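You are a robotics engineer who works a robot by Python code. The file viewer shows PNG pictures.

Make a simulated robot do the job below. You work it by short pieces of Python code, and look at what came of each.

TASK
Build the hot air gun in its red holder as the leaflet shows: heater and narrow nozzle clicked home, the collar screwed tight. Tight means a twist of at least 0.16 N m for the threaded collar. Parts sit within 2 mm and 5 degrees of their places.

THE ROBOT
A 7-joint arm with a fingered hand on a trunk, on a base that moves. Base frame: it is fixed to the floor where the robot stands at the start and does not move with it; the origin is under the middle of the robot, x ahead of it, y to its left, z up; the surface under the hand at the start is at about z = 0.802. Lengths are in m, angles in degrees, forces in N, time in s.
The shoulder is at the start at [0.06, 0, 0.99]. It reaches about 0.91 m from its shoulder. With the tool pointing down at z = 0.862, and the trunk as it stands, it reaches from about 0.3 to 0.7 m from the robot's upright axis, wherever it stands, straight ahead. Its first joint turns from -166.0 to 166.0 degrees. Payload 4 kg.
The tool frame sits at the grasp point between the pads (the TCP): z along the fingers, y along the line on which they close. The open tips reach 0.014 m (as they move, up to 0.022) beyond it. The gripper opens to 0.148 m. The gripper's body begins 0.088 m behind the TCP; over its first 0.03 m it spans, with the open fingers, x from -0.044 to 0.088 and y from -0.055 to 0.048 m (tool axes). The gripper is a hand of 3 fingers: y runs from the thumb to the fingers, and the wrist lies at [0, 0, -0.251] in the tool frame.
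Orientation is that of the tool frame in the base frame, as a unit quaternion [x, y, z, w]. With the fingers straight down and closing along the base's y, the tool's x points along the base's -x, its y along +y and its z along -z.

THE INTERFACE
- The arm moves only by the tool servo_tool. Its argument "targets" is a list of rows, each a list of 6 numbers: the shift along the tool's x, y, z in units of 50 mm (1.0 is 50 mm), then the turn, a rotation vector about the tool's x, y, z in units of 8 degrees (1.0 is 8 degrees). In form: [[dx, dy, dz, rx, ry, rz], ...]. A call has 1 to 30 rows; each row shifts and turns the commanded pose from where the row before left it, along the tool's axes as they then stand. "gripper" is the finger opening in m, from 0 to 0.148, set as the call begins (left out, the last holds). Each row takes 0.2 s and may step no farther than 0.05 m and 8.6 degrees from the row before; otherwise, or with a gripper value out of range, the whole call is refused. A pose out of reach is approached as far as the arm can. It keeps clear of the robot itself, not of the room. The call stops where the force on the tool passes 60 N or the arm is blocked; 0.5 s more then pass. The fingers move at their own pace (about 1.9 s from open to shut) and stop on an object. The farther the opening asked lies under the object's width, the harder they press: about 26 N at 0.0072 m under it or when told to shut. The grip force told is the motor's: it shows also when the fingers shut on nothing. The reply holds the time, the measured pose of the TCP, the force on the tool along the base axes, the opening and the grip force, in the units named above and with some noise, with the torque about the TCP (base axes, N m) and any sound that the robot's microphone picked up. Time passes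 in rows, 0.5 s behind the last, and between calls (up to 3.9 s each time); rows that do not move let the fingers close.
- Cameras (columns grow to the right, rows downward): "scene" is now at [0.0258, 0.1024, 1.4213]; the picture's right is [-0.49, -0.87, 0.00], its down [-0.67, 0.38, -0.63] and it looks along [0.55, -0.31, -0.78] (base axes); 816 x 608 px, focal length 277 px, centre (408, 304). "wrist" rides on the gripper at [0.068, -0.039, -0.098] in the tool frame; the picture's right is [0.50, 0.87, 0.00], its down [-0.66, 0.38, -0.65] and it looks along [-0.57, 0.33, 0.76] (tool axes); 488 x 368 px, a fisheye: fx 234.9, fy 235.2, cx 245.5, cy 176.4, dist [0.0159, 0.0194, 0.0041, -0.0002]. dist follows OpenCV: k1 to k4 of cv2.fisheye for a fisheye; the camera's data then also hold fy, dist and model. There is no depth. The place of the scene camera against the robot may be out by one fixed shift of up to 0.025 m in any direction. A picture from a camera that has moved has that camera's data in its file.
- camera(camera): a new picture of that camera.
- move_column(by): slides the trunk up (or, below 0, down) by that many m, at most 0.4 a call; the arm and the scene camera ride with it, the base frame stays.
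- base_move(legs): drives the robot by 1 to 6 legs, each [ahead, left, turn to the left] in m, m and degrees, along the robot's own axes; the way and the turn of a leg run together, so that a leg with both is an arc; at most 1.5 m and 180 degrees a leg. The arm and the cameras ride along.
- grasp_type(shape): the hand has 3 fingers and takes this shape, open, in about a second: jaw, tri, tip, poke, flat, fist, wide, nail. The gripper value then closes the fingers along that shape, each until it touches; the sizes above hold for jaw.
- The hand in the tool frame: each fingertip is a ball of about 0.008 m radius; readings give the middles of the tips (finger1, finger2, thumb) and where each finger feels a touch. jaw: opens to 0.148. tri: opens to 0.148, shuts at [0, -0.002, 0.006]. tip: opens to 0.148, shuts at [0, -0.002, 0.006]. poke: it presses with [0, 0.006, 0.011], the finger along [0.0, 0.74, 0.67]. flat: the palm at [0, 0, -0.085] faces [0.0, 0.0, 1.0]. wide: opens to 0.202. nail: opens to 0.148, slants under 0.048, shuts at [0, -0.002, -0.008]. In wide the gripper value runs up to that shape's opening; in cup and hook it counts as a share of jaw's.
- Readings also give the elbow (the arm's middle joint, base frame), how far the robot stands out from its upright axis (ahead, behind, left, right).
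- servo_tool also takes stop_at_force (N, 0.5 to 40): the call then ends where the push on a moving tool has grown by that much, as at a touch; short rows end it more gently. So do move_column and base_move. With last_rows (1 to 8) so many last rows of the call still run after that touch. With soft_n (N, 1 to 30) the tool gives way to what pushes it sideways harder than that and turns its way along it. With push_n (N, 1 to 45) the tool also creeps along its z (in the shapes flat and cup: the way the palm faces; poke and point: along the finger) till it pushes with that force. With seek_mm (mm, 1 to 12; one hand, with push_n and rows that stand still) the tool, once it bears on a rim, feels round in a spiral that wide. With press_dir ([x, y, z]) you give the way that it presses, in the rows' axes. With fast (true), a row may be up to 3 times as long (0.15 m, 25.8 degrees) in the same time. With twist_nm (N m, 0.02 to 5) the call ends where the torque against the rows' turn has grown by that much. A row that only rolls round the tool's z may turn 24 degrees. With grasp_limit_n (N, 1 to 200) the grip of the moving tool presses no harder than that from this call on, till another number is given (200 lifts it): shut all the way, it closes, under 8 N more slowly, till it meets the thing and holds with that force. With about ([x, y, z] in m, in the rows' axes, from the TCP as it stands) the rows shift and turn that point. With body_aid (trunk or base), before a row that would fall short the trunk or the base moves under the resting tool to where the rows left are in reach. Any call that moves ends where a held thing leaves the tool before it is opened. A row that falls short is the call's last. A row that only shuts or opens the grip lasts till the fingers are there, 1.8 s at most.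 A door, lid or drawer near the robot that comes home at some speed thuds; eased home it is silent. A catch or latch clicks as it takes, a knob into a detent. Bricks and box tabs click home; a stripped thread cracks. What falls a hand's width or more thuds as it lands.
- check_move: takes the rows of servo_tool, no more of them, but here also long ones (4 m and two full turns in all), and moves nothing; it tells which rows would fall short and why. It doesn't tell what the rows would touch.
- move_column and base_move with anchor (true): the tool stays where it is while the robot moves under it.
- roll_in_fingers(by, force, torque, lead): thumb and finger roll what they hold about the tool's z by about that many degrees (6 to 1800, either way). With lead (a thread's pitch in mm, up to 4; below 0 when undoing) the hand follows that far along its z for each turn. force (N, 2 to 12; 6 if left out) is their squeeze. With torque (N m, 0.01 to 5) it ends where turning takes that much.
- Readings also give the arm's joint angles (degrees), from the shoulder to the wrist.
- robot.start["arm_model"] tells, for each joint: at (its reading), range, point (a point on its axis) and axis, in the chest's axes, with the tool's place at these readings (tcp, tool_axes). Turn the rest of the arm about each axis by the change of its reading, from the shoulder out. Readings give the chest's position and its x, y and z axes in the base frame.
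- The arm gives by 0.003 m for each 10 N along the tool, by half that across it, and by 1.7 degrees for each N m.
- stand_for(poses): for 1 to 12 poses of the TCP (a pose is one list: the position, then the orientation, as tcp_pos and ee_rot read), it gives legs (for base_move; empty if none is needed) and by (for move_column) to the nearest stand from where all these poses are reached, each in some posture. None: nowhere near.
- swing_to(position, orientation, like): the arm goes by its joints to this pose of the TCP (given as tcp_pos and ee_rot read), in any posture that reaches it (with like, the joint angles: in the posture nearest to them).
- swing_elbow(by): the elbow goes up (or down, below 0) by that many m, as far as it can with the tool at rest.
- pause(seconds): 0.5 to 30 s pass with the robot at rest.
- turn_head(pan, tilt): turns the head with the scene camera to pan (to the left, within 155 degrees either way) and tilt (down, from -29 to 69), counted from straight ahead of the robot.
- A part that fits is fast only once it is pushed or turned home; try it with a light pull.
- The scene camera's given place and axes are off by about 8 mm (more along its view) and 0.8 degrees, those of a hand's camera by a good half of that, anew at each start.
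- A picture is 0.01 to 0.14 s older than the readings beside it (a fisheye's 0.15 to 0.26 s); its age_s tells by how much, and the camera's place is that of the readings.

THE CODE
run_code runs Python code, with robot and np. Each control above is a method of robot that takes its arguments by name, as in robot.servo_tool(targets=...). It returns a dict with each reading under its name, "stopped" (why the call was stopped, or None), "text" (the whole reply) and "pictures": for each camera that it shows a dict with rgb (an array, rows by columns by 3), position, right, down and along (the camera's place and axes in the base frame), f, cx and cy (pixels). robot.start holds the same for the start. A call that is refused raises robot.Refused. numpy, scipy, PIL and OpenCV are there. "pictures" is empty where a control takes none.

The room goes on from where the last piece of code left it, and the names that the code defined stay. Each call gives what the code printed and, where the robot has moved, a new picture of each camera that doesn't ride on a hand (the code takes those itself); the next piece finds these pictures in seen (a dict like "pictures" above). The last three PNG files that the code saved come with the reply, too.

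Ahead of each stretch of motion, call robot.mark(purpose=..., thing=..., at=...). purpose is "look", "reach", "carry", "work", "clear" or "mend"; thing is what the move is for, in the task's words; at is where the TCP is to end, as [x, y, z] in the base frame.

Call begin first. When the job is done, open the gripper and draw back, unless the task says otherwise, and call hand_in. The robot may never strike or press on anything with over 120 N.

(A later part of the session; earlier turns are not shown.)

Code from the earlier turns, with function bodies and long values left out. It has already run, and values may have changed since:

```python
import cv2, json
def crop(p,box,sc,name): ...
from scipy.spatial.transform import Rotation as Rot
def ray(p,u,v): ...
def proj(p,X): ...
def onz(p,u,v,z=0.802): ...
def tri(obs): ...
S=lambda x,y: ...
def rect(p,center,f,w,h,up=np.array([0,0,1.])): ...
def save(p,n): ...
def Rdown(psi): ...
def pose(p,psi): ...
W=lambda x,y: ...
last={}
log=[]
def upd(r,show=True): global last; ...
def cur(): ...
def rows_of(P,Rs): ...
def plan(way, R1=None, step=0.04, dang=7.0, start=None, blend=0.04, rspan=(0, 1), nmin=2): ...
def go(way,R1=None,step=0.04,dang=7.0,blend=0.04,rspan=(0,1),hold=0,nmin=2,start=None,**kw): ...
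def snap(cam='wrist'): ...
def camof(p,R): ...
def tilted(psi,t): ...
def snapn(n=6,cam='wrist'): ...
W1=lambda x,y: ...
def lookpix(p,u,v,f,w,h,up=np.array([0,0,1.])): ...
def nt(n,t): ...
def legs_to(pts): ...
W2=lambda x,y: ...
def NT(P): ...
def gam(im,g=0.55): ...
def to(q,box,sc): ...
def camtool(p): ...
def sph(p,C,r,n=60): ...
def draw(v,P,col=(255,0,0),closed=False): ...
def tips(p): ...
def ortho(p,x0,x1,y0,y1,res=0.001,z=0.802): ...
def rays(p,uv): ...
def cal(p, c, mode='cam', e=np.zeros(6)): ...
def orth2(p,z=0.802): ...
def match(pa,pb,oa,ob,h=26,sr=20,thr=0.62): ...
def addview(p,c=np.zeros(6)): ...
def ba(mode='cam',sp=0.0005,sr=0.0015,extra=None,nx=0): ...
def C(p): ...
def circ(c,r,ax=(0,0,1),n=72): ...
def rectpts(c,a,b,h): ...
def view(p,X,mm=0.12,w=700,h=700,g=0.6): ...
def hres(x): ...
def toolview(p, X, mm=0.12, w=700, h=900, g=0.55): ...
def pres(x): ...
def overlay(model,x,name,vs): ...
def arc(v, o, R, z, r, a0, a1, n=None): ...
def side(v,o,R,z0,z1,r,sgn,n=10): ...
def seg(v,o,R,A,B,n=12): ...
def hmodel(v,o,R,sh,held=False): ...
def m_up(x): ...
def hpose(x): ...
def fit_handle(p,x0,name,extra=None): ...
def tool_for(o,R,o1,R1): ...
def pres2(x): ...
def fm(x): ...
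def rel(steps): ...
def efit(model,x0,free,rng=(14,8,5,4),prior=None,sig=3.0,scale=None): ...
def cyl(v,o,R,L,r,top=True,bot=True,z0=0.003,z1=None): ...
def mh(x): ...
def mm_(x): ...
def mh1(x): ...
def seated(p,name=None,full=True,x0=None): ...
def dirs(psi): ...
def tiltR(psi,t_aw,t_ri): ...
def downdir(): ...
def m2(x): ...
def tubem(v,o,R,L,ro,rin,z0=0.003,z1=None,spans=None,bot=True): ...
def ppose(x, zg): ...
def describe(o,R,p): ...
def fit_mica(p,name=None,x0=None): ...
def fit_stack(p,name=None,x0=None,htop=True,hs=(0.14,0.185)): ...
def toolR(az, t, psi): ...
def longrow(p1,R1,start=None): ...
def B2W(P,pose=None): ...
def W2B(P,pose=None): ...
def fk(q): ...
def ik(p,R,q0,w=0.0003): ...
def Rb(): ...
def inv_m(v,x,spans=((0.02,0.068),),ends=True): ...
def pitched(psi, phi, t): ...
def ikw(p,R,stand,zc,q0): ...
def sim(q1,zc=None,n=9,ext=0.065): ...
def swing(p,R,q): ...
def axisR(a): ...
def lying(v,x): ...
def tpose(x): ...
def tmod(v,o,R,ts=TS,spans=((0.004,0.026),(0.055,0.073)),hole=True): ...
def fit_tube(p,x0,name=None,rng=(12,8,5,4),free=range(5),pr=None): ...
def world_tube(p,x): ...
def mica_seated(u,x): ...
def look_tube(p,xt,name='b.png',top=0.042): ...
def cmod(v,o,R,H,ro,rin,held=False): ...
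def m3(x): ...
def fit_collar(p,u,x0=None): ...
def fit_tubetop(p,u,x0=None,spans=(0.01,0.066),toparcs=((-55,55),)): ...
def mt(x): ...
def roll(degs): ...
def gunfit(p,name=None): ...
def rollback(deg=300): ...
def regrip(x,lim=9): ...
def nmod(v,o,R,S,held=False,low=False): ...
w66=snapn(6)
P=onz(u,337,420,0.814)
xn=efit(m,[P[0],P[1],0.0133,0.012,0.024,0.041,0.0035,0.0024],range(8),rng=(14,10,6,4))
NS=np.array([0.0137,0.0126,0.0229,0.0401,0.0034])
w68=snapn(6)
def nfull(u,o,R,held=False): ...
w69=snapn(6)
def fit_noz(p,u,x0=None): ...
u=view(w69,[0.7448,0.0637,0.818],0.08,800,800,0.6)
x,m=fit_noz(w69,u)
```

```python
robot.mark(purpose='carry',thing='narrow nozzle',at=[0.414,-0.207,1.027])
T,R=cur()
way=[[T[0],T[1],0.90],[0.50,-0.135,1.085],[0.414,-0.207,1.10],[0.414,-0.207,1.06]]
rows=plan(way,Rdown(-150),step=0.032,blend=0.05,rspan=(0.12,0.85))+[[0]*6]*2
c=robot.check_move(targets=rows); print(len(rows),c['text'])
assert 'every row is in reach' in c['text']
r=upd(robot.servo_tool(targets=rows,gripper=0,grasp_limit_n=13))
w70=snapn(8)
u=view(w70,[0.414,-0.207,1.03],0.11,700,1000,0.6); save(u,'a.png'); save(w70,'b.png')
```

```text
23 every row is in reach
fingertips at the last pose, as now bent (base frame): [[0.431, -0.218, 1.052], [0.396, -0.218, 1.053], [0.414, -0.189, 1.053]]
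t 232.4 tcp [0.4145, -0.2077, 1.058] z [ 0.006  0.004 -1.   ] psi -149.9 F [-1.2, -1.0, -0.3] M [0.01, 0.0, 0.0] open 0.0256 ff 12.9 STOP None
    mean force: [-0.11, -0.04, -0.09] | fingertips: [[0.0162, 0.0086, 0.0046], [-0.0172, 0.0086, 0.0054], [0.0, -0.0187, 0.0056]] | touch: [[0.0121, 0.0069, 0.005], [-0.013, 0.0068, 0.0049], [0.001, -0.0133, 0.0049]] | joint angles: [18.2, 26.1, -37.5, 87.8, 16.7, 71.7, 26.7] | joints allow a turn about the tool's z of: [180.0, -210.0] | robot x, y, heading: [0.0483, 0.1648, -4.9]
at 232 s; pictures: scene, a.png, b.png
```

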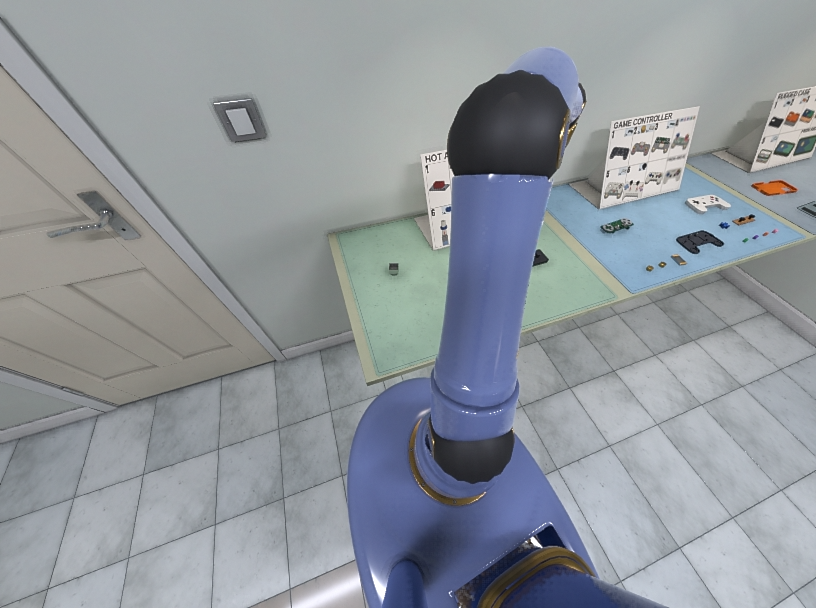

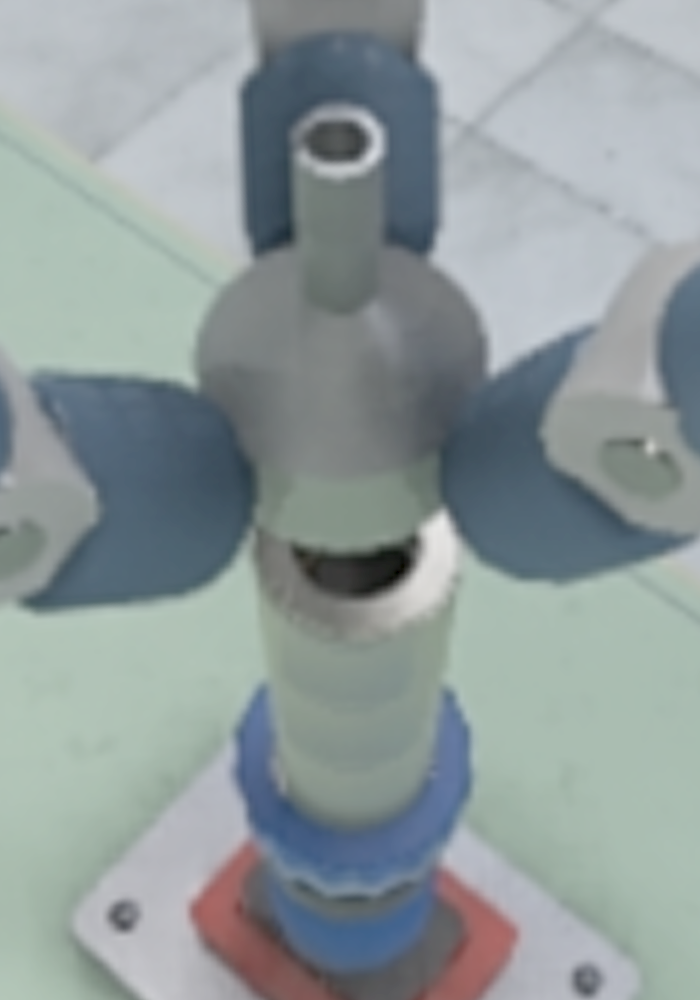

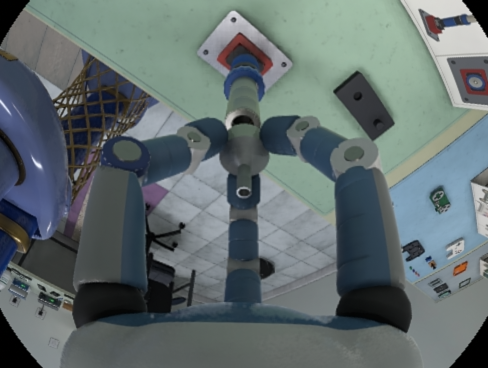

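```python
def fit_top(p,u,full=False,hole=(-55,55),x0=None,top=(-70,70)):
    def m(x):
        R=Rot.from_rotvec([x[3],x[4],0],degrees=True);o=np.array(x[:3])-R.apply([0,0,0.0762])
        mm=[side(u,o,R,0.012,0.066,0.012,1,16),side(u,o,R,0.012,0.066,0.012,-1,16),arc(u,o,R,0.0062,0.0127,-60,60),
            arc(u,o,R,0.0062,0.0188,70,125),arc(u,o,R,0.0062,0.0188,-125,-70)]
        if full: mm+=[arc(u,o,R,0.0762,0.0072,-180,172),arc(u,o,R,0.0755,0.012,-180,172)]
        else:
            mm+=[arc(u,o,R,0.0755,0.012,*top)]
            if hole: mm+=[arc(u,o,R,0.0762,0.0072,*hole)]
        return mm
    x=efit(m,x0 if x0 is not None else [0.414,-0.207,1.0238,0,0],range(5),rng=(22,12,8,5),scale=[.001]*3+[1,1],prior=lambda x:[(x[2]-1.0238)/0.0008,x[3]/0.7,x[4]/0.7])
    print('tube top',describe(np.array(x[:3]),Rot.from_rotvec([x[3],x[4],0],degrees=True),p),'rms %.2f'%efit.rms,efit.sd.round(4));return x,m
u66=view(w66,[0.414,-0.207,1.0],0.11,700,1000,0.6); x66,m66=fit_top(w66,u66,full=True); overlay(m66,x66,'b.png',[u66])
xn,mn=fit_noz(w70,u); xt,mt=fit_top(w70,u)
overlay(lambda x:mn(xn)+mt(xt),None,'a.png',[u])
print(tips(w70).mean(0)-w70['tcp_pos'])
```

```text
tube top end [ 0.4138 -0.2073  1.0233]  end-tcp away 0.1 right -0.3 z -51.8 mm; lower end leans away 0.63 right -0.30 deg rms 1.72 [0.0002 0.0002 0.0006 0.1929 0.2036]
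nozzle end [ 0.4143 -0.2077  1.0443]  end-tcp away 0.2 right 0.1 z -13.7 mm; lower end leans away -0.09 right 0.30 deg rms 1.53 [0.0004 0.0002 0.0005 0.3829 0.4533]
tube top end [ 0.4151 -0.2057  1.0236]  end-tcp away -1.5 right 1.4 z -34.4 mm; lower end leans away 1.09 right 0.00 deg rms 1.92 [0.0003 0.0002 0.0007 0.2074 0.2603]
[-0.0003  0.0005 -0.0052]
at 232 s; pictures: b.png, a.png
```

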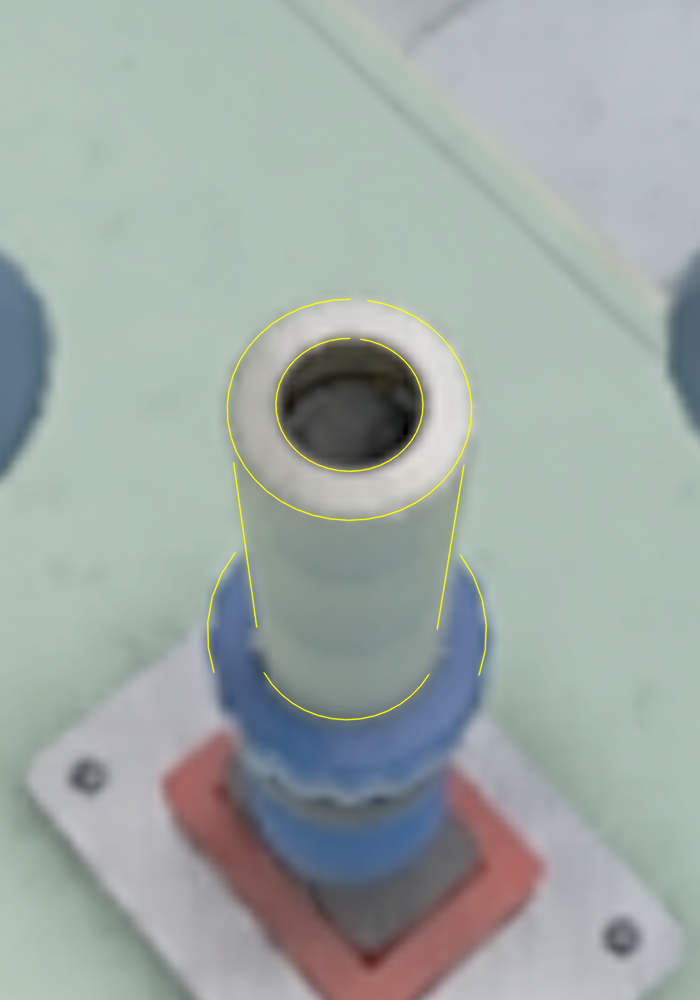

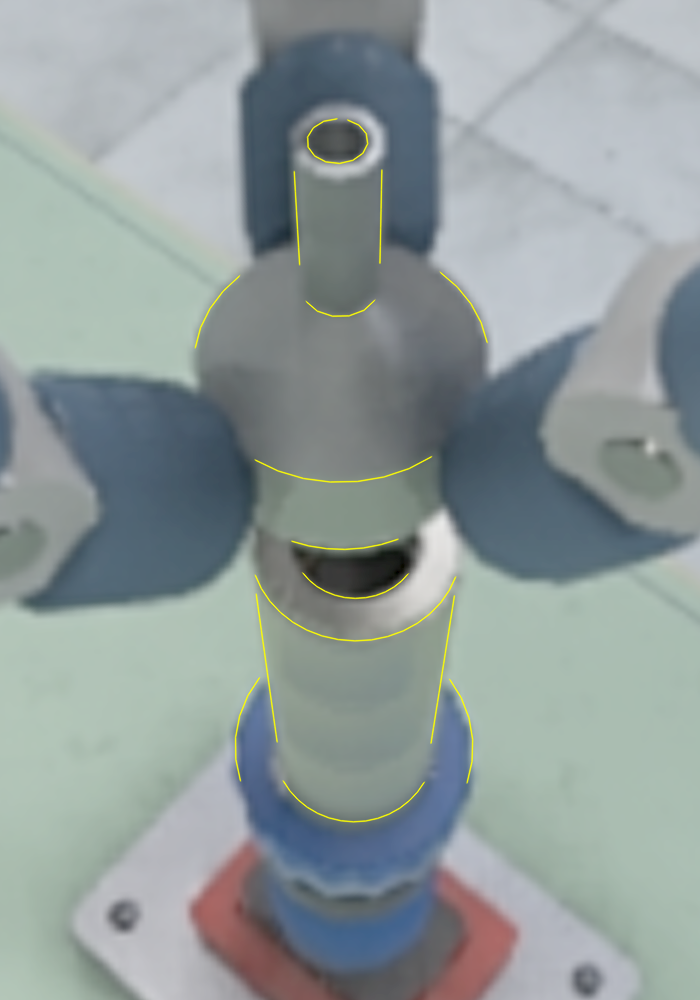

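```python
aw,ri=dirs(-150)
d=-0.0016*aw+0.0013*ri
rows=rel([d*0.5+[0,0,-0.004],d*0.5+[0,0,-0.004],[0,0,-0.0035],[0,0,-0.003]])+[[0]*6]*2
r=upd(robot.servo_tool(targets=rows,stop_at_force=2.5))
w71=snapn(8)
u=view(w71,[0.415,-0.206,1.022],0.11,700,1000,0.6)
xn,mn=fit_noz(w71,u); xt,mt=fit_top(w71,u,hole=None,top=(-28,28),x0=[0.4151,-0.2057,1.0236,0,0])
overlay(lambda x:mn(xn)+mt(xt),None,'a.png',[u]); save(view(w71,[0.415,-0.206,1.028],0.06,800,800,0.6),'b.png')
```

```text
t 233.8 tcp [0.4166, -0.2053, 1.0432] z [ 0.006  0.004 -1.   ] psi -149.9 F [0.0, -0.1, -0.9] M [-0.01, 0.02, 0.01] open 0.0252 ff 13.0 STOP None
    mean force: [0.01, 0.25, -0.31] | fingertips: [[0.0162, 0.0086, 0.0046], [-0.0173, 0.0095, 0.0047], [0.0, -0.0187, 0.0056]] | touch: [[0.0119, 0.0069, 0.0045], [-0.0128, 0.0066, 0.0049], [0.0008, -0.0126, 0.0055]] | joint angles: [18.1, 26.6, -37.2, 89.8, 17.1, 69.4, 26.4] | joints allow a turn about the tool's z of: [180.0, -220.0] | robot x, y, heading: [0.0483, 0.1648, -4.9]
nozzle end [ 0.4161 -0.2055  1.0293]  end-tcp away 0.5 right 0.1 z -13.9 mm; lower end leans away 0.13 right 0.35 deg rms 1.27 [0.0003 0.0002 0.0005 0.388  0.4485]
tube top end [ 0.4153 -0.2061  1.0241]  end-tcp away 1.5 right -0.0 z -19.1 mm; lower end leans away -0.93 right -0.59 deg rms 1.86 [0.0004 0.0003 0.0007 0.2693 0.2597]
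at 234 s; pictures: scene, a.png, b.png
```

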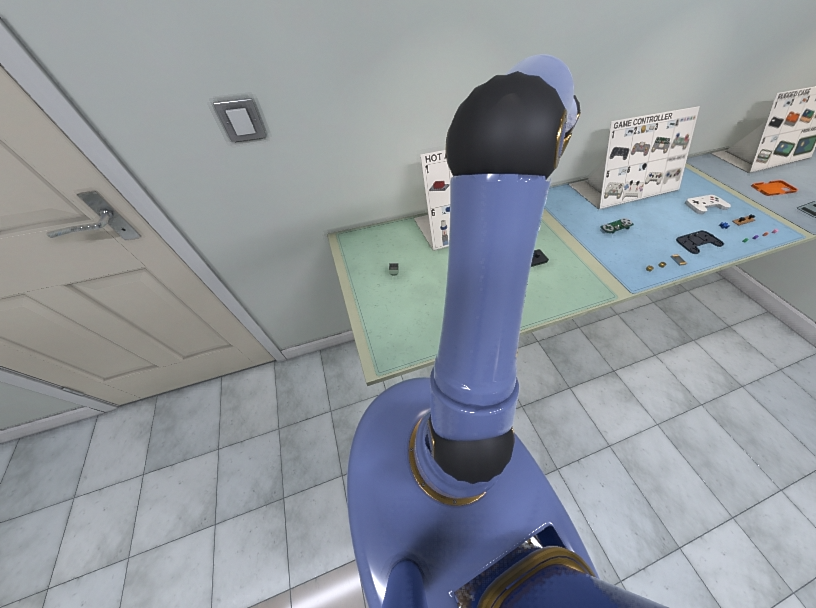

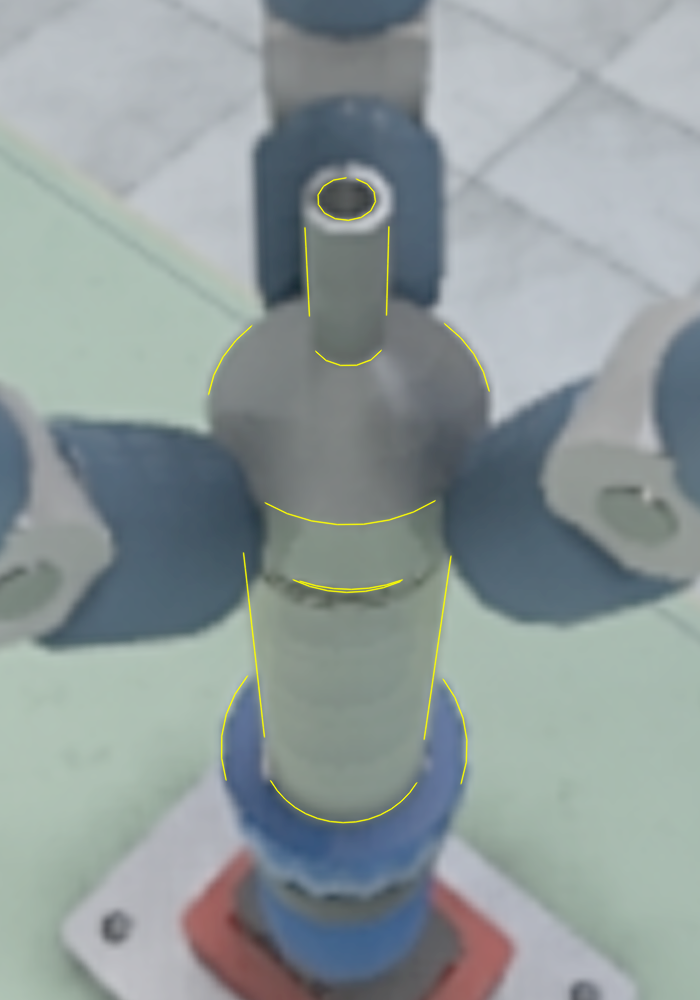

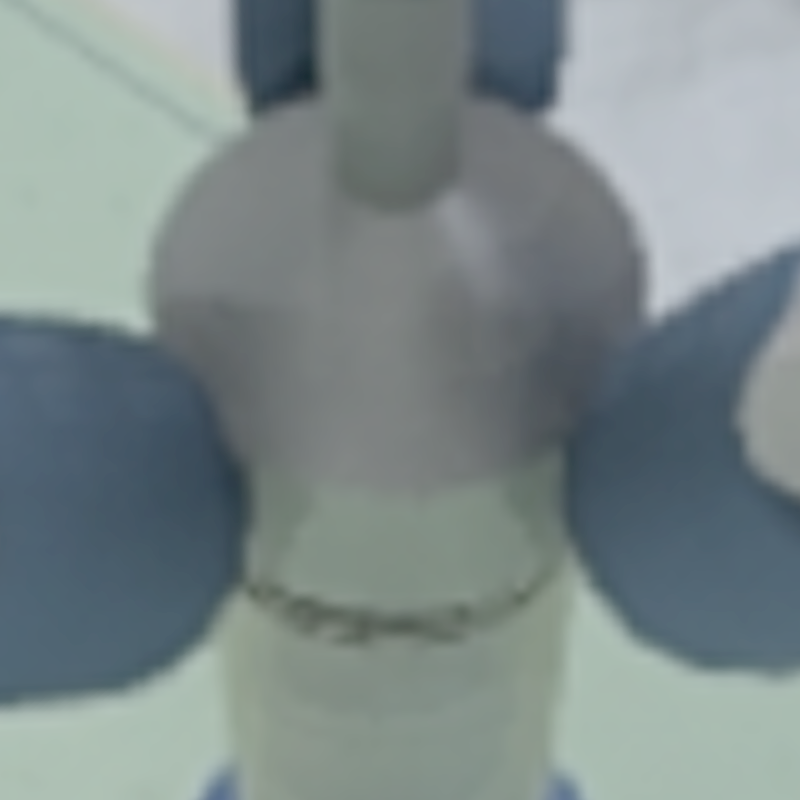

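```python
u70=view(w70,[0.414,-0.207,1.03],0.11,700,1000,0.6); x70,_=fit_top(w70,u70)
def fit_low(p,u,xr):
    def m(x):
        R=Rot.from_rotvec([xr[3],xr[4],0],degrees=True);o=np.array(x[:3])-R.apply([0,0,0.0762])
        return [side(u,o,R,0.012,0.045,0.012,1,12),side(u,o,R,0.012,0.045,0.012,-1,12),arc(u,o,R,0.0062,0.0127,-60,60),arc(u,o,R,0.0062,0.0188,70,125),arc(u,o,R,0.0062,0.0188,-125,-70)]
    x=efit(m,xr[:3],range(2),rng=(22,12,8,5))
    print(describe(np.array(x[:3]),Rot.from_rotvec([xr[3],xr[4],0],degrees=True),p),'rms %.2f'%efit.rms); return x,m
fit_low(w70,u70,x70); xl,ml=fit_low(w71,u,x70)
R_=Rot.from_rotvec([x70[3],x70[4],0],degrees=True)
overlay(lambda x:ml(xl)+[arc(u,xl-R_.apply([0,0,0.0762]),R_,0.0755,0.012,-70,70)],None,'a.png',[u])
```

```text
tube top end [ 0.4151 -0.2057  1.0236]  end-tcp away -1.5 right 1.4 z -34.4 mm; lower end leans away 1.09 right 0.00 deg rms 1.92 [0.0003 0.0002 0.0007 0.2074 0.2603]
end [ 0.4146 -0.2058  1.0236]  end-tcp away -1.1 right 1.6 z -34.4 mm; lower end leans away 1.09 right 0.00 deg rms 2.03
end [ 0.4174 -0.2055  1.0236]  end-tcp away -0.6 right -0.6 z -19.6 mm; lower end leans away 1.09 right 0.00 deg rms 1.96
at 234 s; pictures: a.png
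```

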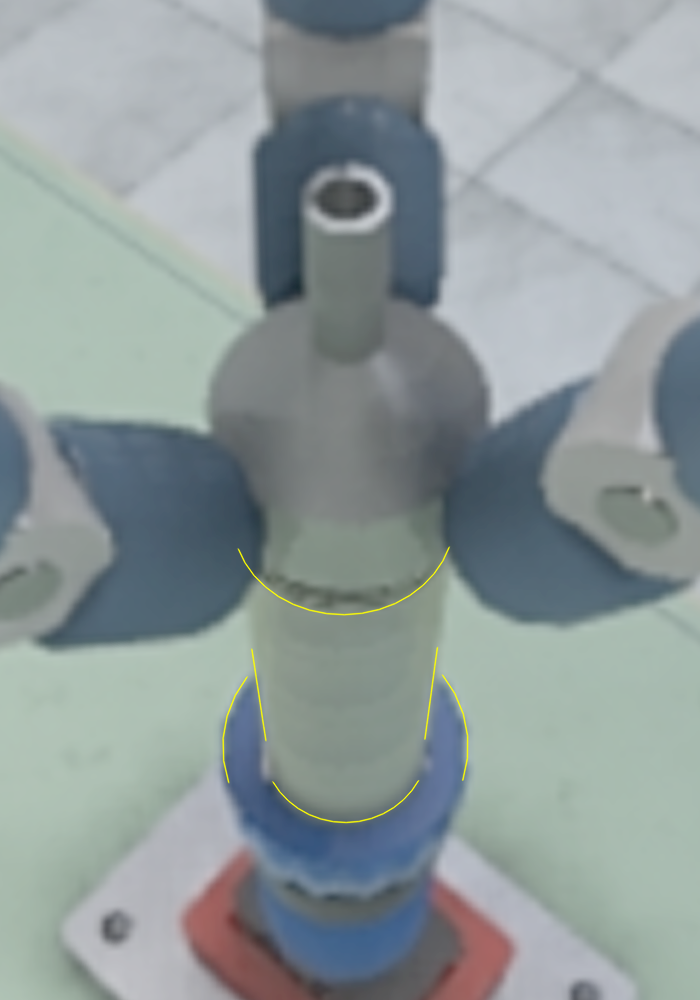

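```python
d=-0.0004*aw-0.00015*ri
rows=rel([d+[0,0,-0.002]]+[[0,0,-0.002]]*9)+[[0]*6]*2
r=upd(robot.servo_tool(targets=rows,stop_at_force=3))
w72=snapn(8)
u=view(w72,[0.415,-0.206,1.018],0.09,700,1000,0.6)
xn,mn=fit_noz(w72,u); xl,ml=fit_low(w72,u,x70)
save(u,'a.png')
```

```text
t 235.6 tcp [0.4158, -0.2061, 1.0366] z [ 0.004  0.004 -1.   ] psi -149.9 F [0.1, 0.1, 1.8] M [0.02, 0.07, -0.05] open 0.0255 ff 13.3 STOP stopped in row 7: the force on the tool changed by as much as was asked; the commanded pose now lies on the row's line, as far along as the tool got
    fingertips: [[0.0162, 0.0086, 0.0046], [-0.0167, 0.0097, 0.0051], [0.0, -0.0187, 0.0056]] | touch: [[0.0103, 0.0074, 0.0042], [-0.0127, 0.0059, 0.0052], [0.0006, -0.0127, 0.0056]] | joint angles: [18.2, 27.1, -36.9, 90.6, 17.5, 68.2, 26.2] | joints allow a turn about the tool's z of: [180.0, -220.0] | robot x, y, heading: [0.0483, 0.1648, -4.9] | stopped in row 7: the force on the tool changed by as much as was asked; the commanded pose now lies on the row's line, as far along as the tool got
nozzle end [ 0.4147 -0.2066  1.0227]  end-tcp away 1.2 right 0.1 z -13.9 mm; lower end leans away 2.30 right 0.35 deg rms 1.31 [0.0004 0.0002 0.0005 0.341  0.427 ]
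end [ 0.4157 -0.2059  1.0236]  end-tcp away -0.1 right 0.2 z -13.0 mm; lower end leans away 1.09 right 0.00 deg rms 1.78
at 236 s; pictures: scene, a.png
```

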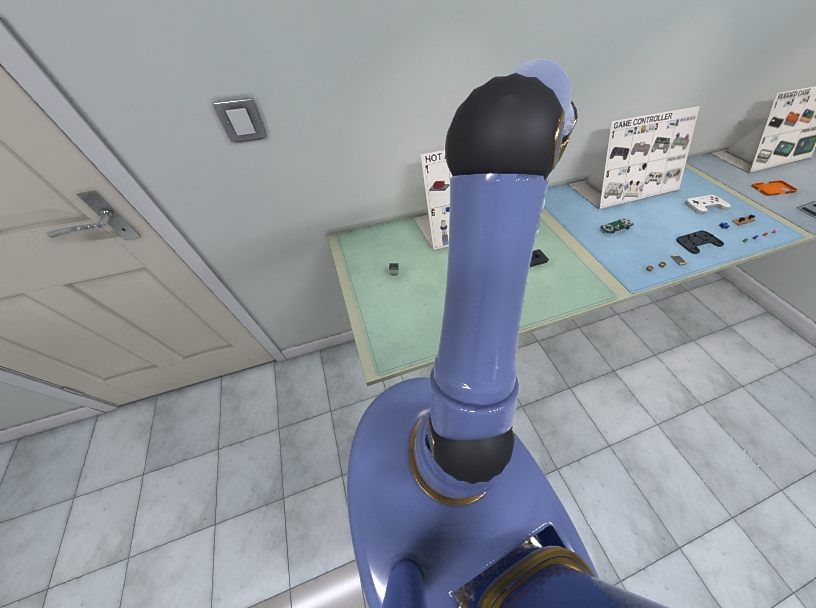

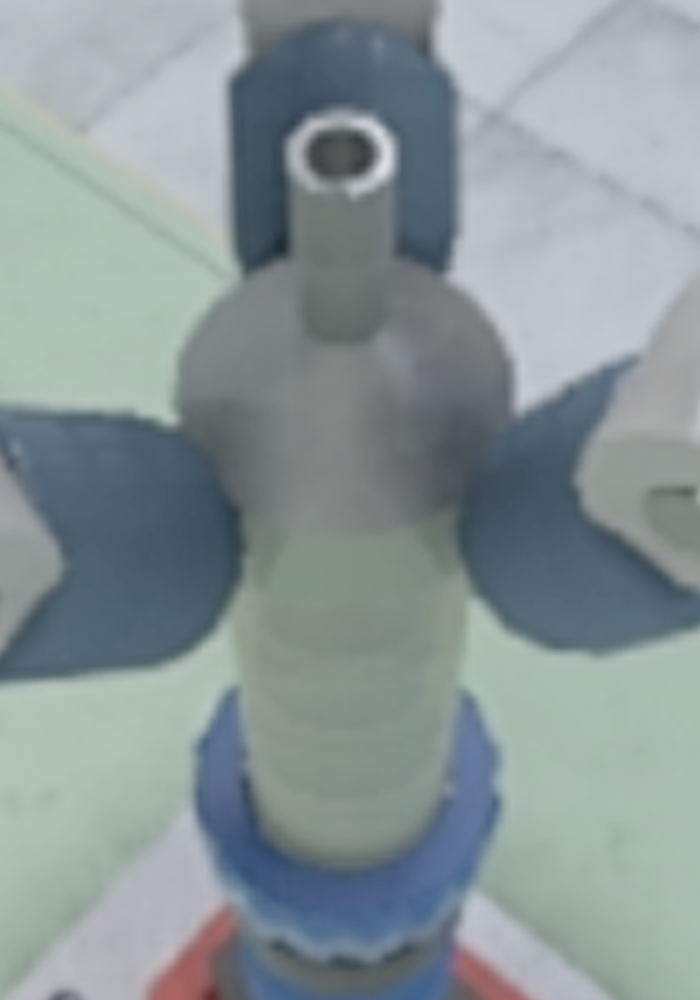

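```python
a=toolview(w71,[0,0,0.004],0.07,600,900,0.6)['rgb']; b=toolview(w72,[0,0,0.004],0.07,600,900,0.6)['rgb']
def enh(im): 
    f=im.astype(np.float32); g=cv2.GaussianBlur(f,(0,0),25); return np.clip(g+(f-g)*2.5,0,255).astype(np.uint8)
df=np.clip(128+3*(b.astype(int)-a.astype(int)),0,255).astype(np.uint8)
save(np.hstack([enh(a),enh(b),df]),'a.png')
overlay(lambda x:mn(xn)+ml(xl),None,'b.png',[u])
```

```text
at 236 s; pictures: a.png, b.png
```

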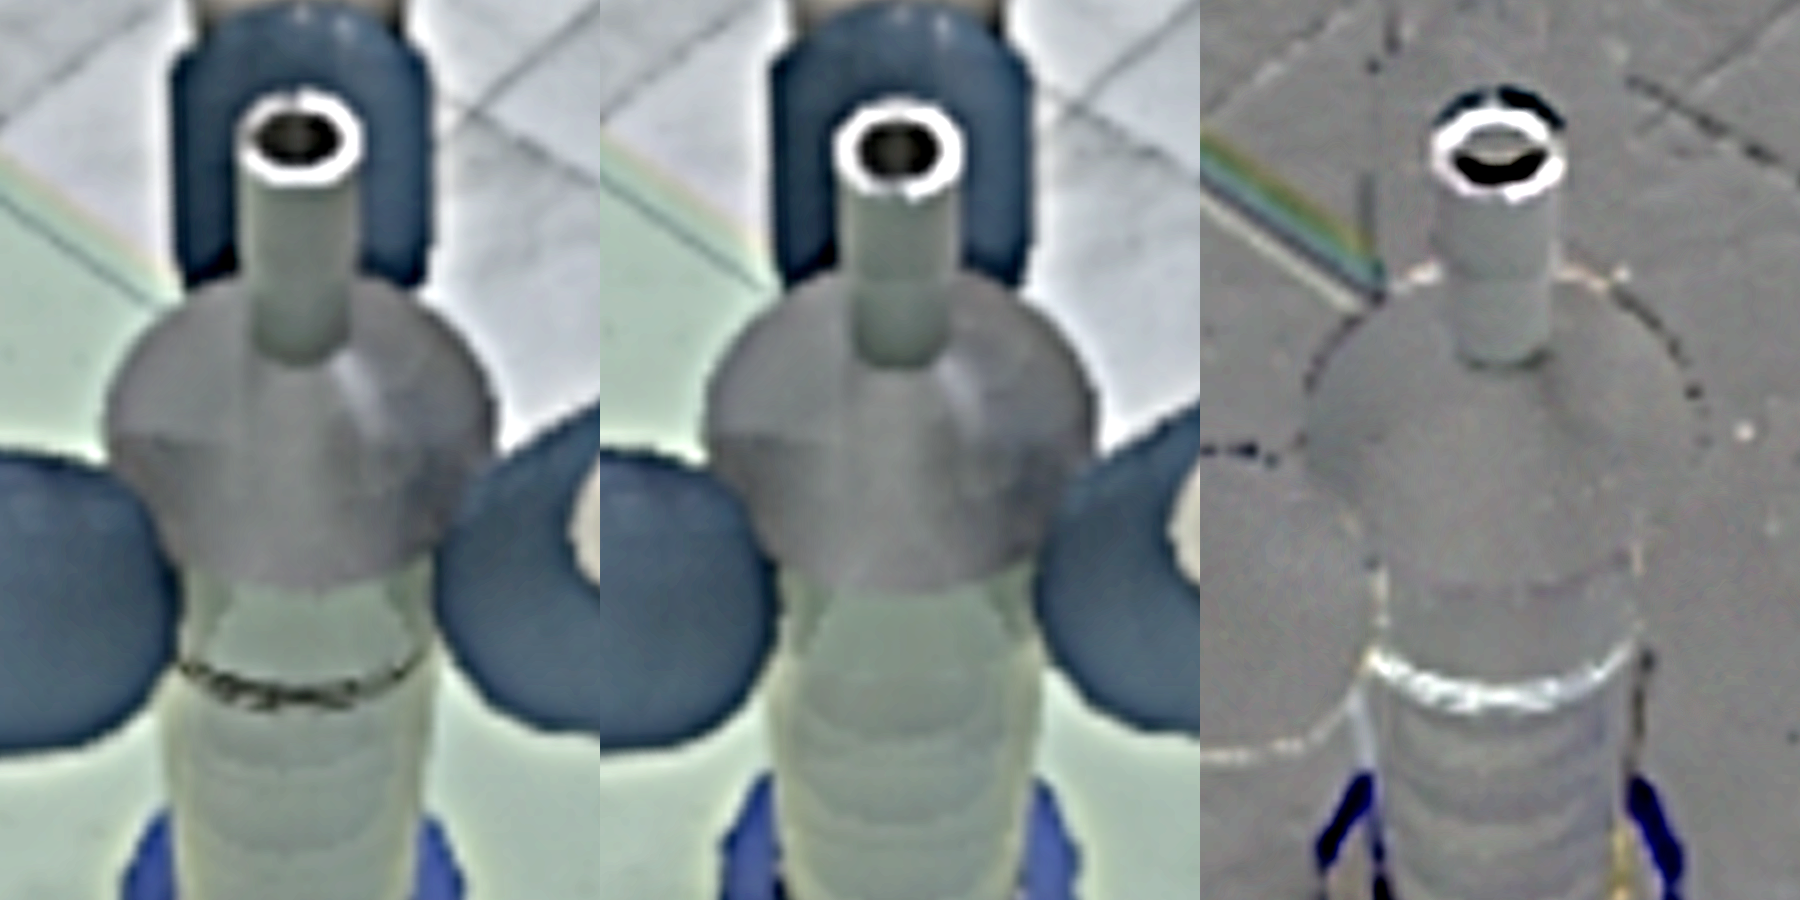

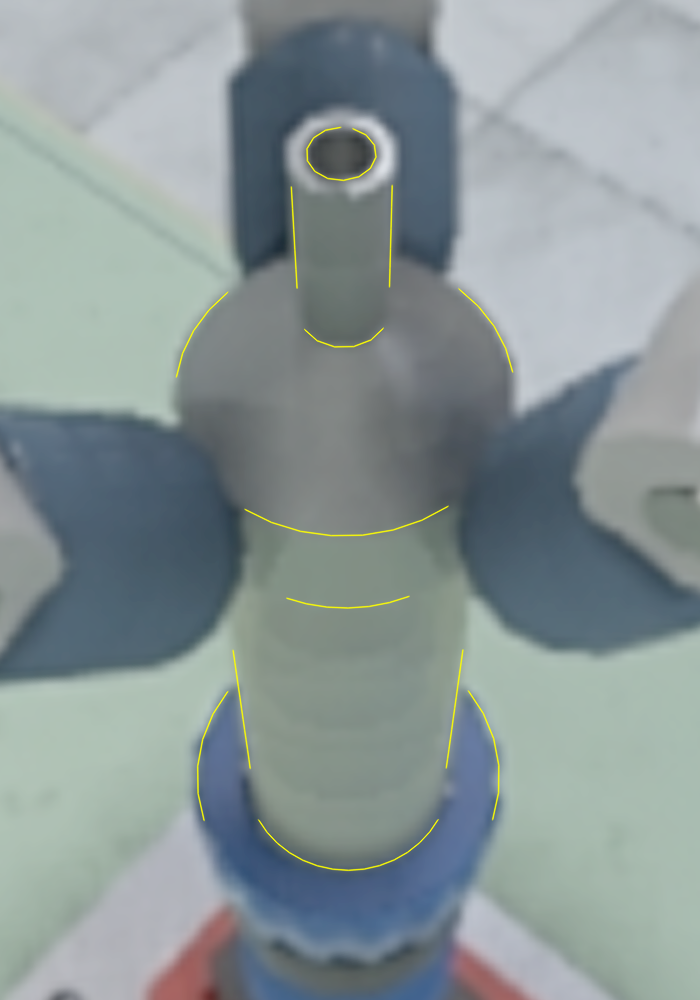

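```python
rows=rel([[0,0,0.002],0.0008*aw+[0,0,0.0015],[0,0,-0.0012],[0,0,-0.001]])+[[0]*6]*2
r=upd(robot.servo_tool(targets=rows))
w73=snapn(8)
u=view(w73,[0.415,-0.206,1.018],0.09,700,1000,0.6)
xn,mn=fit_noz(w73,u); xl,ml=fit_low(w73,u,x70)
c=toolview(w73,[0,0,0.004],0.07,600,900,0.6)['rgb']
save(np.hstack([enh(a),enh(b),enh(c)]),'a.png')
```

```text
t 236.9 tcp [0.4146, -0.2046, 1.0371] z [ 0.006  0.004 -1.   ] psi -149.9 F [-0.5, 0.9, -0.8] M [-0.01, 0.02, -0.04] open 0.0254 ff 12.5 STOP None
    mean force: [0.04, 0.05, -0.17] | fingertips: [[0.0162, 0.0086, 0.0046], [-0.0167, 0.0097, 0.0051], [0.0, -0.0187, 0.0056]] | touch: [[0.0106, 0.0069, 0.0056], [-0.0127, 0.0059, 0.0055], [0.0008, -0.0131, 0.0048]] | joint angles: [18.1, 26.8, -37.0, 90.7, 17.3, 68.3, 26.3] | joints allow a turn about the tool's z of: [180.0, -220.0] | robot x, y, heading: [0.0483, 0.1648, -4.9]
nozzle end [ 0.4133 -0.2053  1.023 ]  end-tcp away 1.4 right 0.1 z -14.1 mm; lower end leans away 2.02 right -0.53 deg rms 1.16 [0.0005 0.0003 0.0006 0.41   0.5202]
end [ 0.4144 -0.2062  1.0236]  end-tcp away 0.9 right -1.3 z -13.5 mm; lower end leans away 1.09 right 0.00 deg rms 1.76
at 237 s; pictures: scene, a.png
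```

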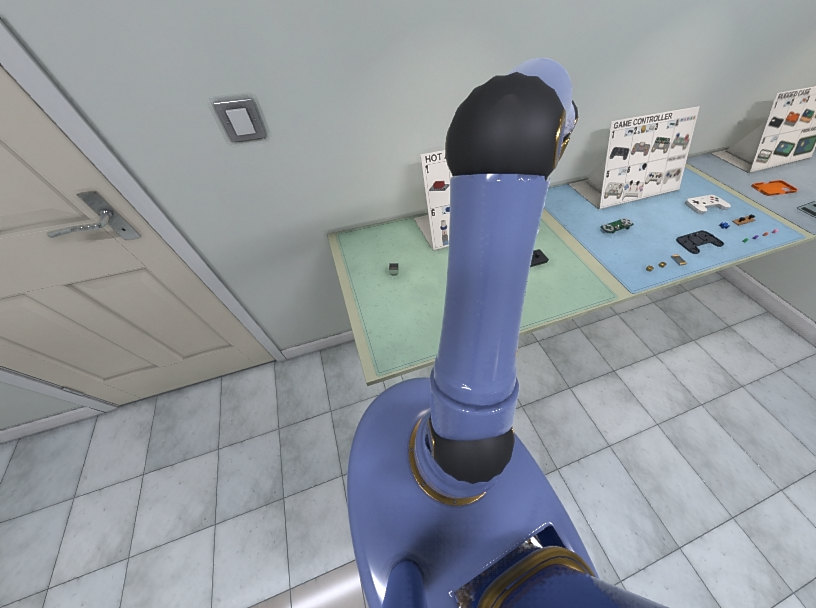

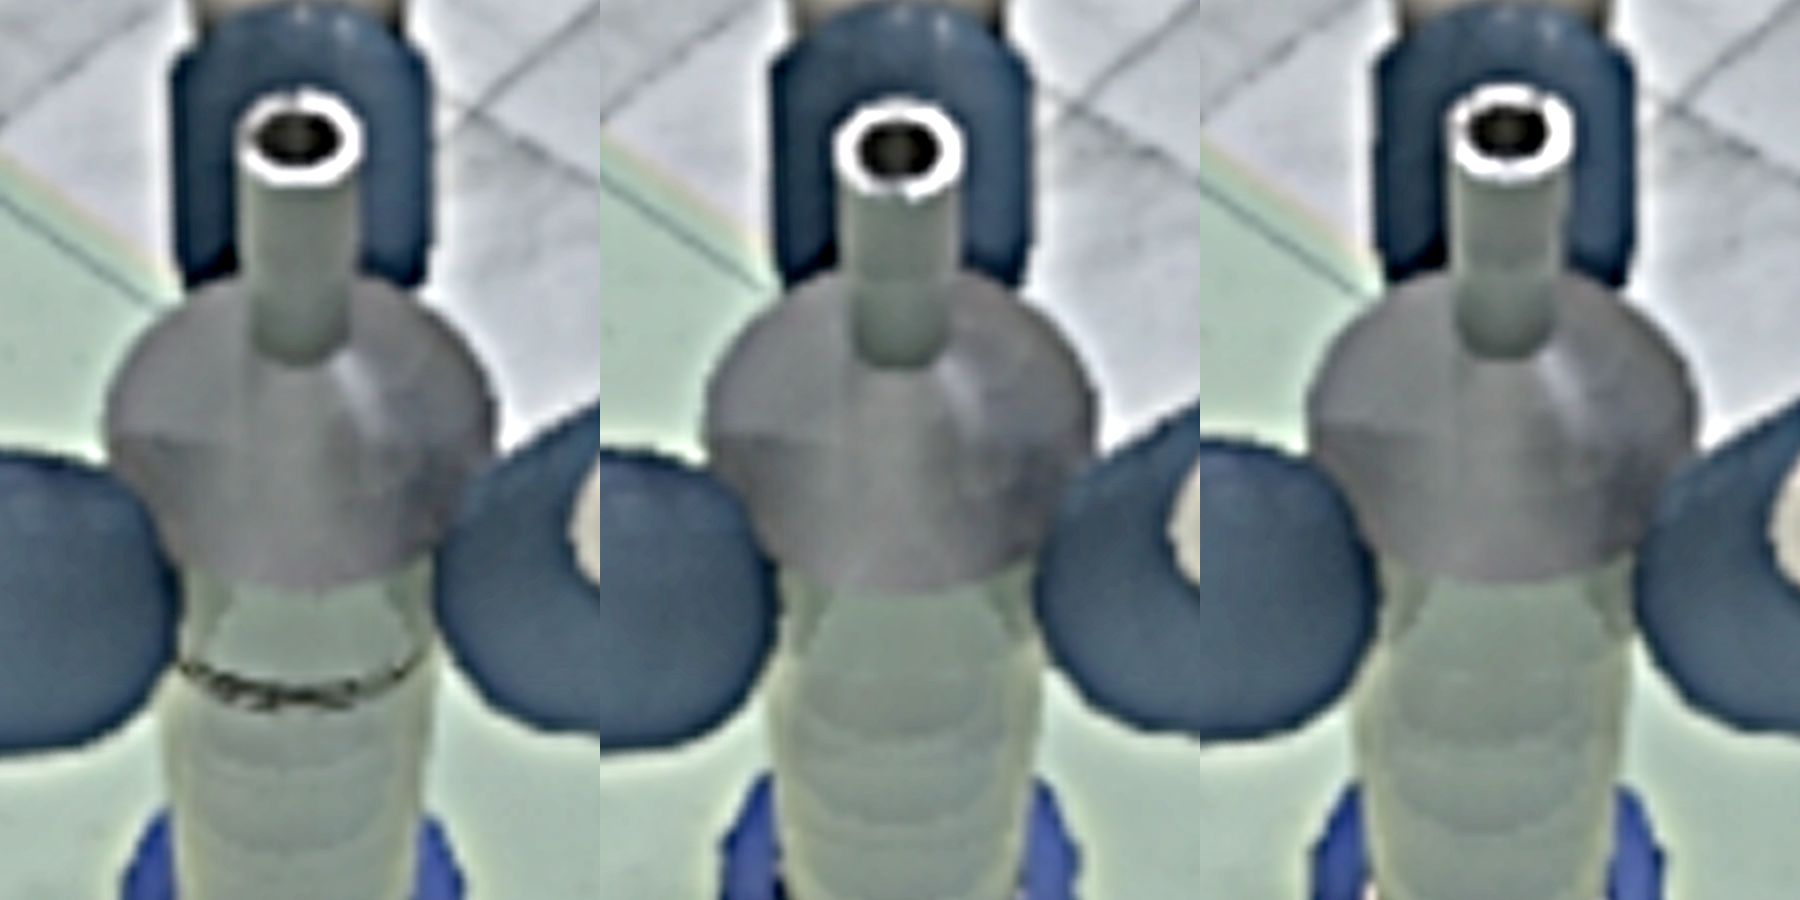

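```python
def screws(p,guess=None):
    v=view(p,[0.415,-0.206,0.808],0.2,900,900,1.0)
    g=cv2.GaussianBlur(v['rgb'].astype(np.float32).mean(2),(0,0),4)-cv2.GaussianBlur(v['rgb'].astype(np.float32).mean(2),(0,0),14)
    out=[]
    for S_ in guess:
        q=proj(v,S_).astype(int); w=g[q[1]-25:q[1]+26,q[0]-25:q[0]+26]; w=np.clip(-w-0.3*(-w).max(),0,None)
        yy,xx=np.mgrid[-25:26,-25:26]; out.append(onz(v,q[0]+(w*xx).sum()/w.sum(),q[1]+(w*yy).sum()/w.sum(),0.808))
    return np.array(out),v
v=view(w70,[0.415,-0.206,0.808],0.2,900,900,1.0); save(v,'a.png')
```

```text
at 237 s; pictures: a.png
```

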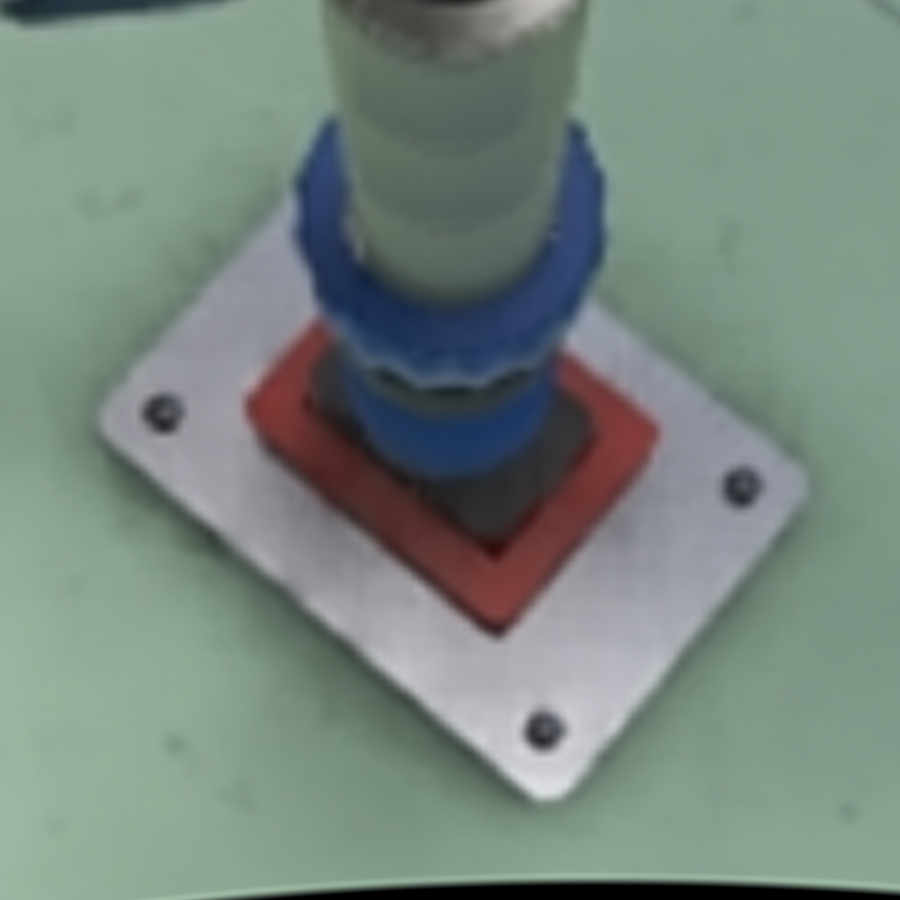

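```python
SG=[onz(v,*q,0.808) for q in((163,413),(742,487),(543,730))]
for n,p in(('70',w70),('71',w71),('72',w72),('73',w73)):
    S_,_=screws(p,SG); c=S_[:2].mean(0); sm=S_.mean(0)-np.mean(SG,0)
    uu=view(p,[0.415,-0.206,1.018],0.09,700,1100,0.6)
    import io,contextlib
    with contextlib.redirect_stdout(io.StringIO()): xl_,_=fit_low(p,uu,x70)
    cam=C(p)['position']; f=lambda d:'(%5.2f %5.2f)'%(d@aw*1e3,d@ri*1e3)
    print(n,'screws',f(sm),'span %.2f'%(np.linalg.norm(S_[0]-S_[1])*1e3),'tube',f(xl_[:3]-x70[:3]),'tcp',f(np.array(p['tcp_pos'])-x70[:3]),'cam',f(cam-x70[:3]),'camz-tcp %.4f'%(cam[2]-p['tcp_pos'][2]),'along',C(p)['along'].round(4),p['spread'])
```

```text
70 screws (-0.47 -0.43) span 116.80 tube ( 0.32  0.08) tcp ( 1.48 -1.42) cam (-73.61 -2.29) camz-tcp 0.1028 along [-0.5648 -0.3267 -0.7578] [0. 0. 0.]
71 screws (-1.72 -1.55) span 117.06 tube (-2.74 -0.96) tcp (-1.53 -0.39) cam (-76.63 -1.26) camz-tcp 0.1028 along [-0.5648 -0.3267 -0.7578] [0. 0. 0.]
72 screws (-0.07 -0.69) span 117.80 tube (-0.50 -0.46) tcp (-0.44 -0.68) cam (-75.71 -1.65) camz-tcp 0.1027 along [-0.5663 -0.3267 -0.7567] [0. 0. 0.]
73 screws (-0.02 -0.37) span 117.11 tube ( 0.79 -0.05) tcp (-0.15  1.21) cam (-75.25  0.35) camz-tcp 0.1028 along [-0.5648 -0.3267 -0.7578] [0. 0. 0.]
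at 237 s; pictures: none, as the robot has not moved
```

```python
rows=rel([-0.0008*ri+0.0002*aw+[0,0,-0.0005],[0,0,-0.001]]+[[0,0,-0.0015]]*9)+[[0]*6]*2
r=upd(robot.servo_tool(targets=rows,stop_at_force=3))
w74=snapn(8)
u=view(w74,[0.415,-0.206,1.018],0.09,700,1000,0.6)
xn,mn=fit_noz(w74,u); xl,ml=fit_low(w74,u,x70)
d_=toolview(w74,[0,0,0.004],0.07,600,900,0.6)['rgb']
save(np.hstack([enh(b),enh(c),enh(d_)]),'a.png')
```

```text
t 238.7 tcp [0.4151, -0.2054, 1.0316] z [ 0.004  0.004 -1.   ] psi -149.9 F [0.7, -0.4, -0.9] M [0.01, 0.01, -0.01] open 0.0254 ff 12.6 STOP stopped in row 7: the force on the tool changed by as much as was asked; the commanded pose now lies on the row's line, as far along as the tool got
    fingertips: [[0.0162, 0.0086, 0.0046], [-0.0167, 0.0097, 0.0051], [0.0, -0.0187, 0.0056]] | touch: [[0.0114, 0.0072, 0.0048], [-0.0131, 0.0065, 0.0047], [0.001, -0.0137, 0.0048]] | joint angles: [18.4, 27.2, -36.8, 90.9, 17.6, 67.7, 26.0] | joints allow a turn about the tool's z of: [180.0, -220.0] | robot x, y, heading: [0.0483, 0.1648, -4.9] | stopped in row 7: the force on the tool changed by as much as was asked; the commanded pose now lies on the row's line, as far along as the tool got
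nozzle end [ 0.4141 -0.2059  1.0176]  end-tcp away 1.1 right 0.1 z -14.0 mm; lower end leans away 0.26 right -0.33 deg rms 1.09 [0.0004 0.0002 0.0005 0.347  0.4385]
end [ 0.4157 -0.2048  1.0236]  end-tcp away -0.9 right 0.2 z -8.0 mm; lower end leans away 1.09 right 0.00 deg rms 1.54
Traceback (most recent call last):
  File "code131", line 7, in <module>
    save(np.hstack([enh(b),enh(c),enh(d_)]),'a.png')
         ~~~~~~~~~^^^^^^^^^^^^^^^^^^^^^^^^^
ValueError: all the input arrays must have same number of dimensions, but the array at index 0 has 3 dimension(s) and the array at index 1 has 2 dimension(s)
at 239 s; pictures: scene
```

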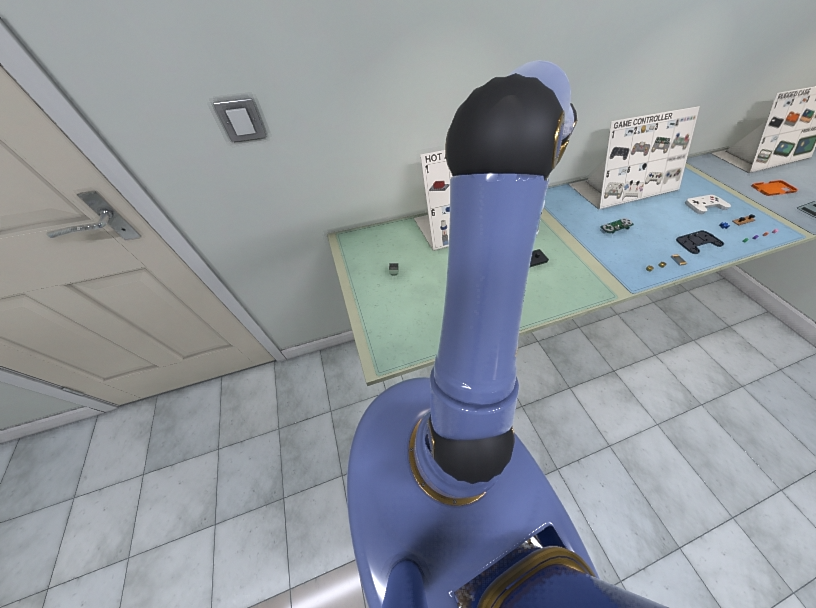

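```python
robot.mark(purpose='work',thing='narrow nozzle',at=[0.415,-0.2055,1.027])
r=upd(robot.servo_tool(targets=[[0]*6]*10,gripper=0,grasp_limit_n=22,push_n=14,press_dir=downdir()))
print(r['text'])
w75=snapn(8)
u=view(w75,[0.415,-0.206,1.018],0.09,700,1000,0.6)
xn,mn=fit_noz(w75,u); xl,ml=fit_low(w75,u,x70)
e_=toolview(w75,[0,0,0.004],0.07,600,1100,0.6)['rgb'];d_=toolview(w74,[0,0,0.004],0.07,600,1100,0.6)['rgb']
save(np.hstack([enh(d_),enh(e_)]),'a.png')
```

```text
t 241.0 tcp [0.4144, -0.2076, 1.0257] z [ 0.006  0.002 -1.   ] psi -149.9 F [-1.0, -0.5, 9.7] M [0.02, -0.01, -0.01] open 0.0257 ff 21.8 STOP None
    mean force: [-0.15, 0.06, 9.64] | fingertips: [[0.0162, 0.0086, 0.0046], [-0.0167, 0.0097, 0.0051], [0.0007, -0.0178, 0.0035]] | touch: [[0.0108, 0.0065, 0.0049], [-0.0127, 0.0063, 0.0053], [0.0004, -0.0134, 0.0043]] | joint angles: [18.5, 27.6, -36.5, 91.6, 17.9, 66.5, 25.8] | joints allow a turn about the tool's z of: [180.0, -220.0] | robot x, y, heading: [0.0483, 0.1648, -4.9]
clock: 241.0
tcp_pos: [0.4144, -0.2076, 1.0257]
ee_rot: [1.0, 0.001, 0.003, -0.001]
wrist_force: [-1.0, -0.5, 9.7]
mean force: [-0.15, 0.06, 9.64]
moment: [0.02, -0.01, -0.01]
opening: 0.0257
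finger_force: 21.8
shape: jaw
fingertips: [[0.0162, 0.0086, 0.0046], [-0.0167, 0.0097, 0.0051], [0.0007, -0.0178, 0.0035]]
touch: [[0.0108, 0.0065, 0.0049], [-0.0127, 0.0063, 0.0053], [0.0004, -0.0134, 0.0043]]
joint angles: [18.5, 27.6, -36.5, 91.6, 17.9, 66.5, 25.8]
elbow: [0.2689, 0.0688, 1.3714]
joints allow a turn about the tool's z of: [180.0, -220.0]
trunk travel left (down, up): [-0.523, 0.067]
robot x, y, heading: [0.0483, 0.1648, -4.9]
stands out: [0.487, 0.338, 0.31, 0.39]
chest position: [0.0489, 0.1648, 1.0874]
chest axes: [[0.9961, -0.0884, 0.0004], [0.0884, 0.9961, -0.0004], [-0.0004, 0.0004, 1.0]]
head pan, tilt: [-25.0, 54.9]
nozzle end [ 0.4138 -0.2078  1.0107]  end-tcp away 0.6 right 0.2 z -15.0 mm; lower end leans away 1.36 right 0.59 deg rms 0.94 [0.0005 0.0004 0.0008 1.0373 1.0953]
end [ 0.4139 -0.208   1.0236]  end-tcp away 0.6 right -0.1 z -2.1 mm; lower end leans away 1.09 right 0.00 deg rms 1.72
at 241 s; pictures: scene, a.png
```

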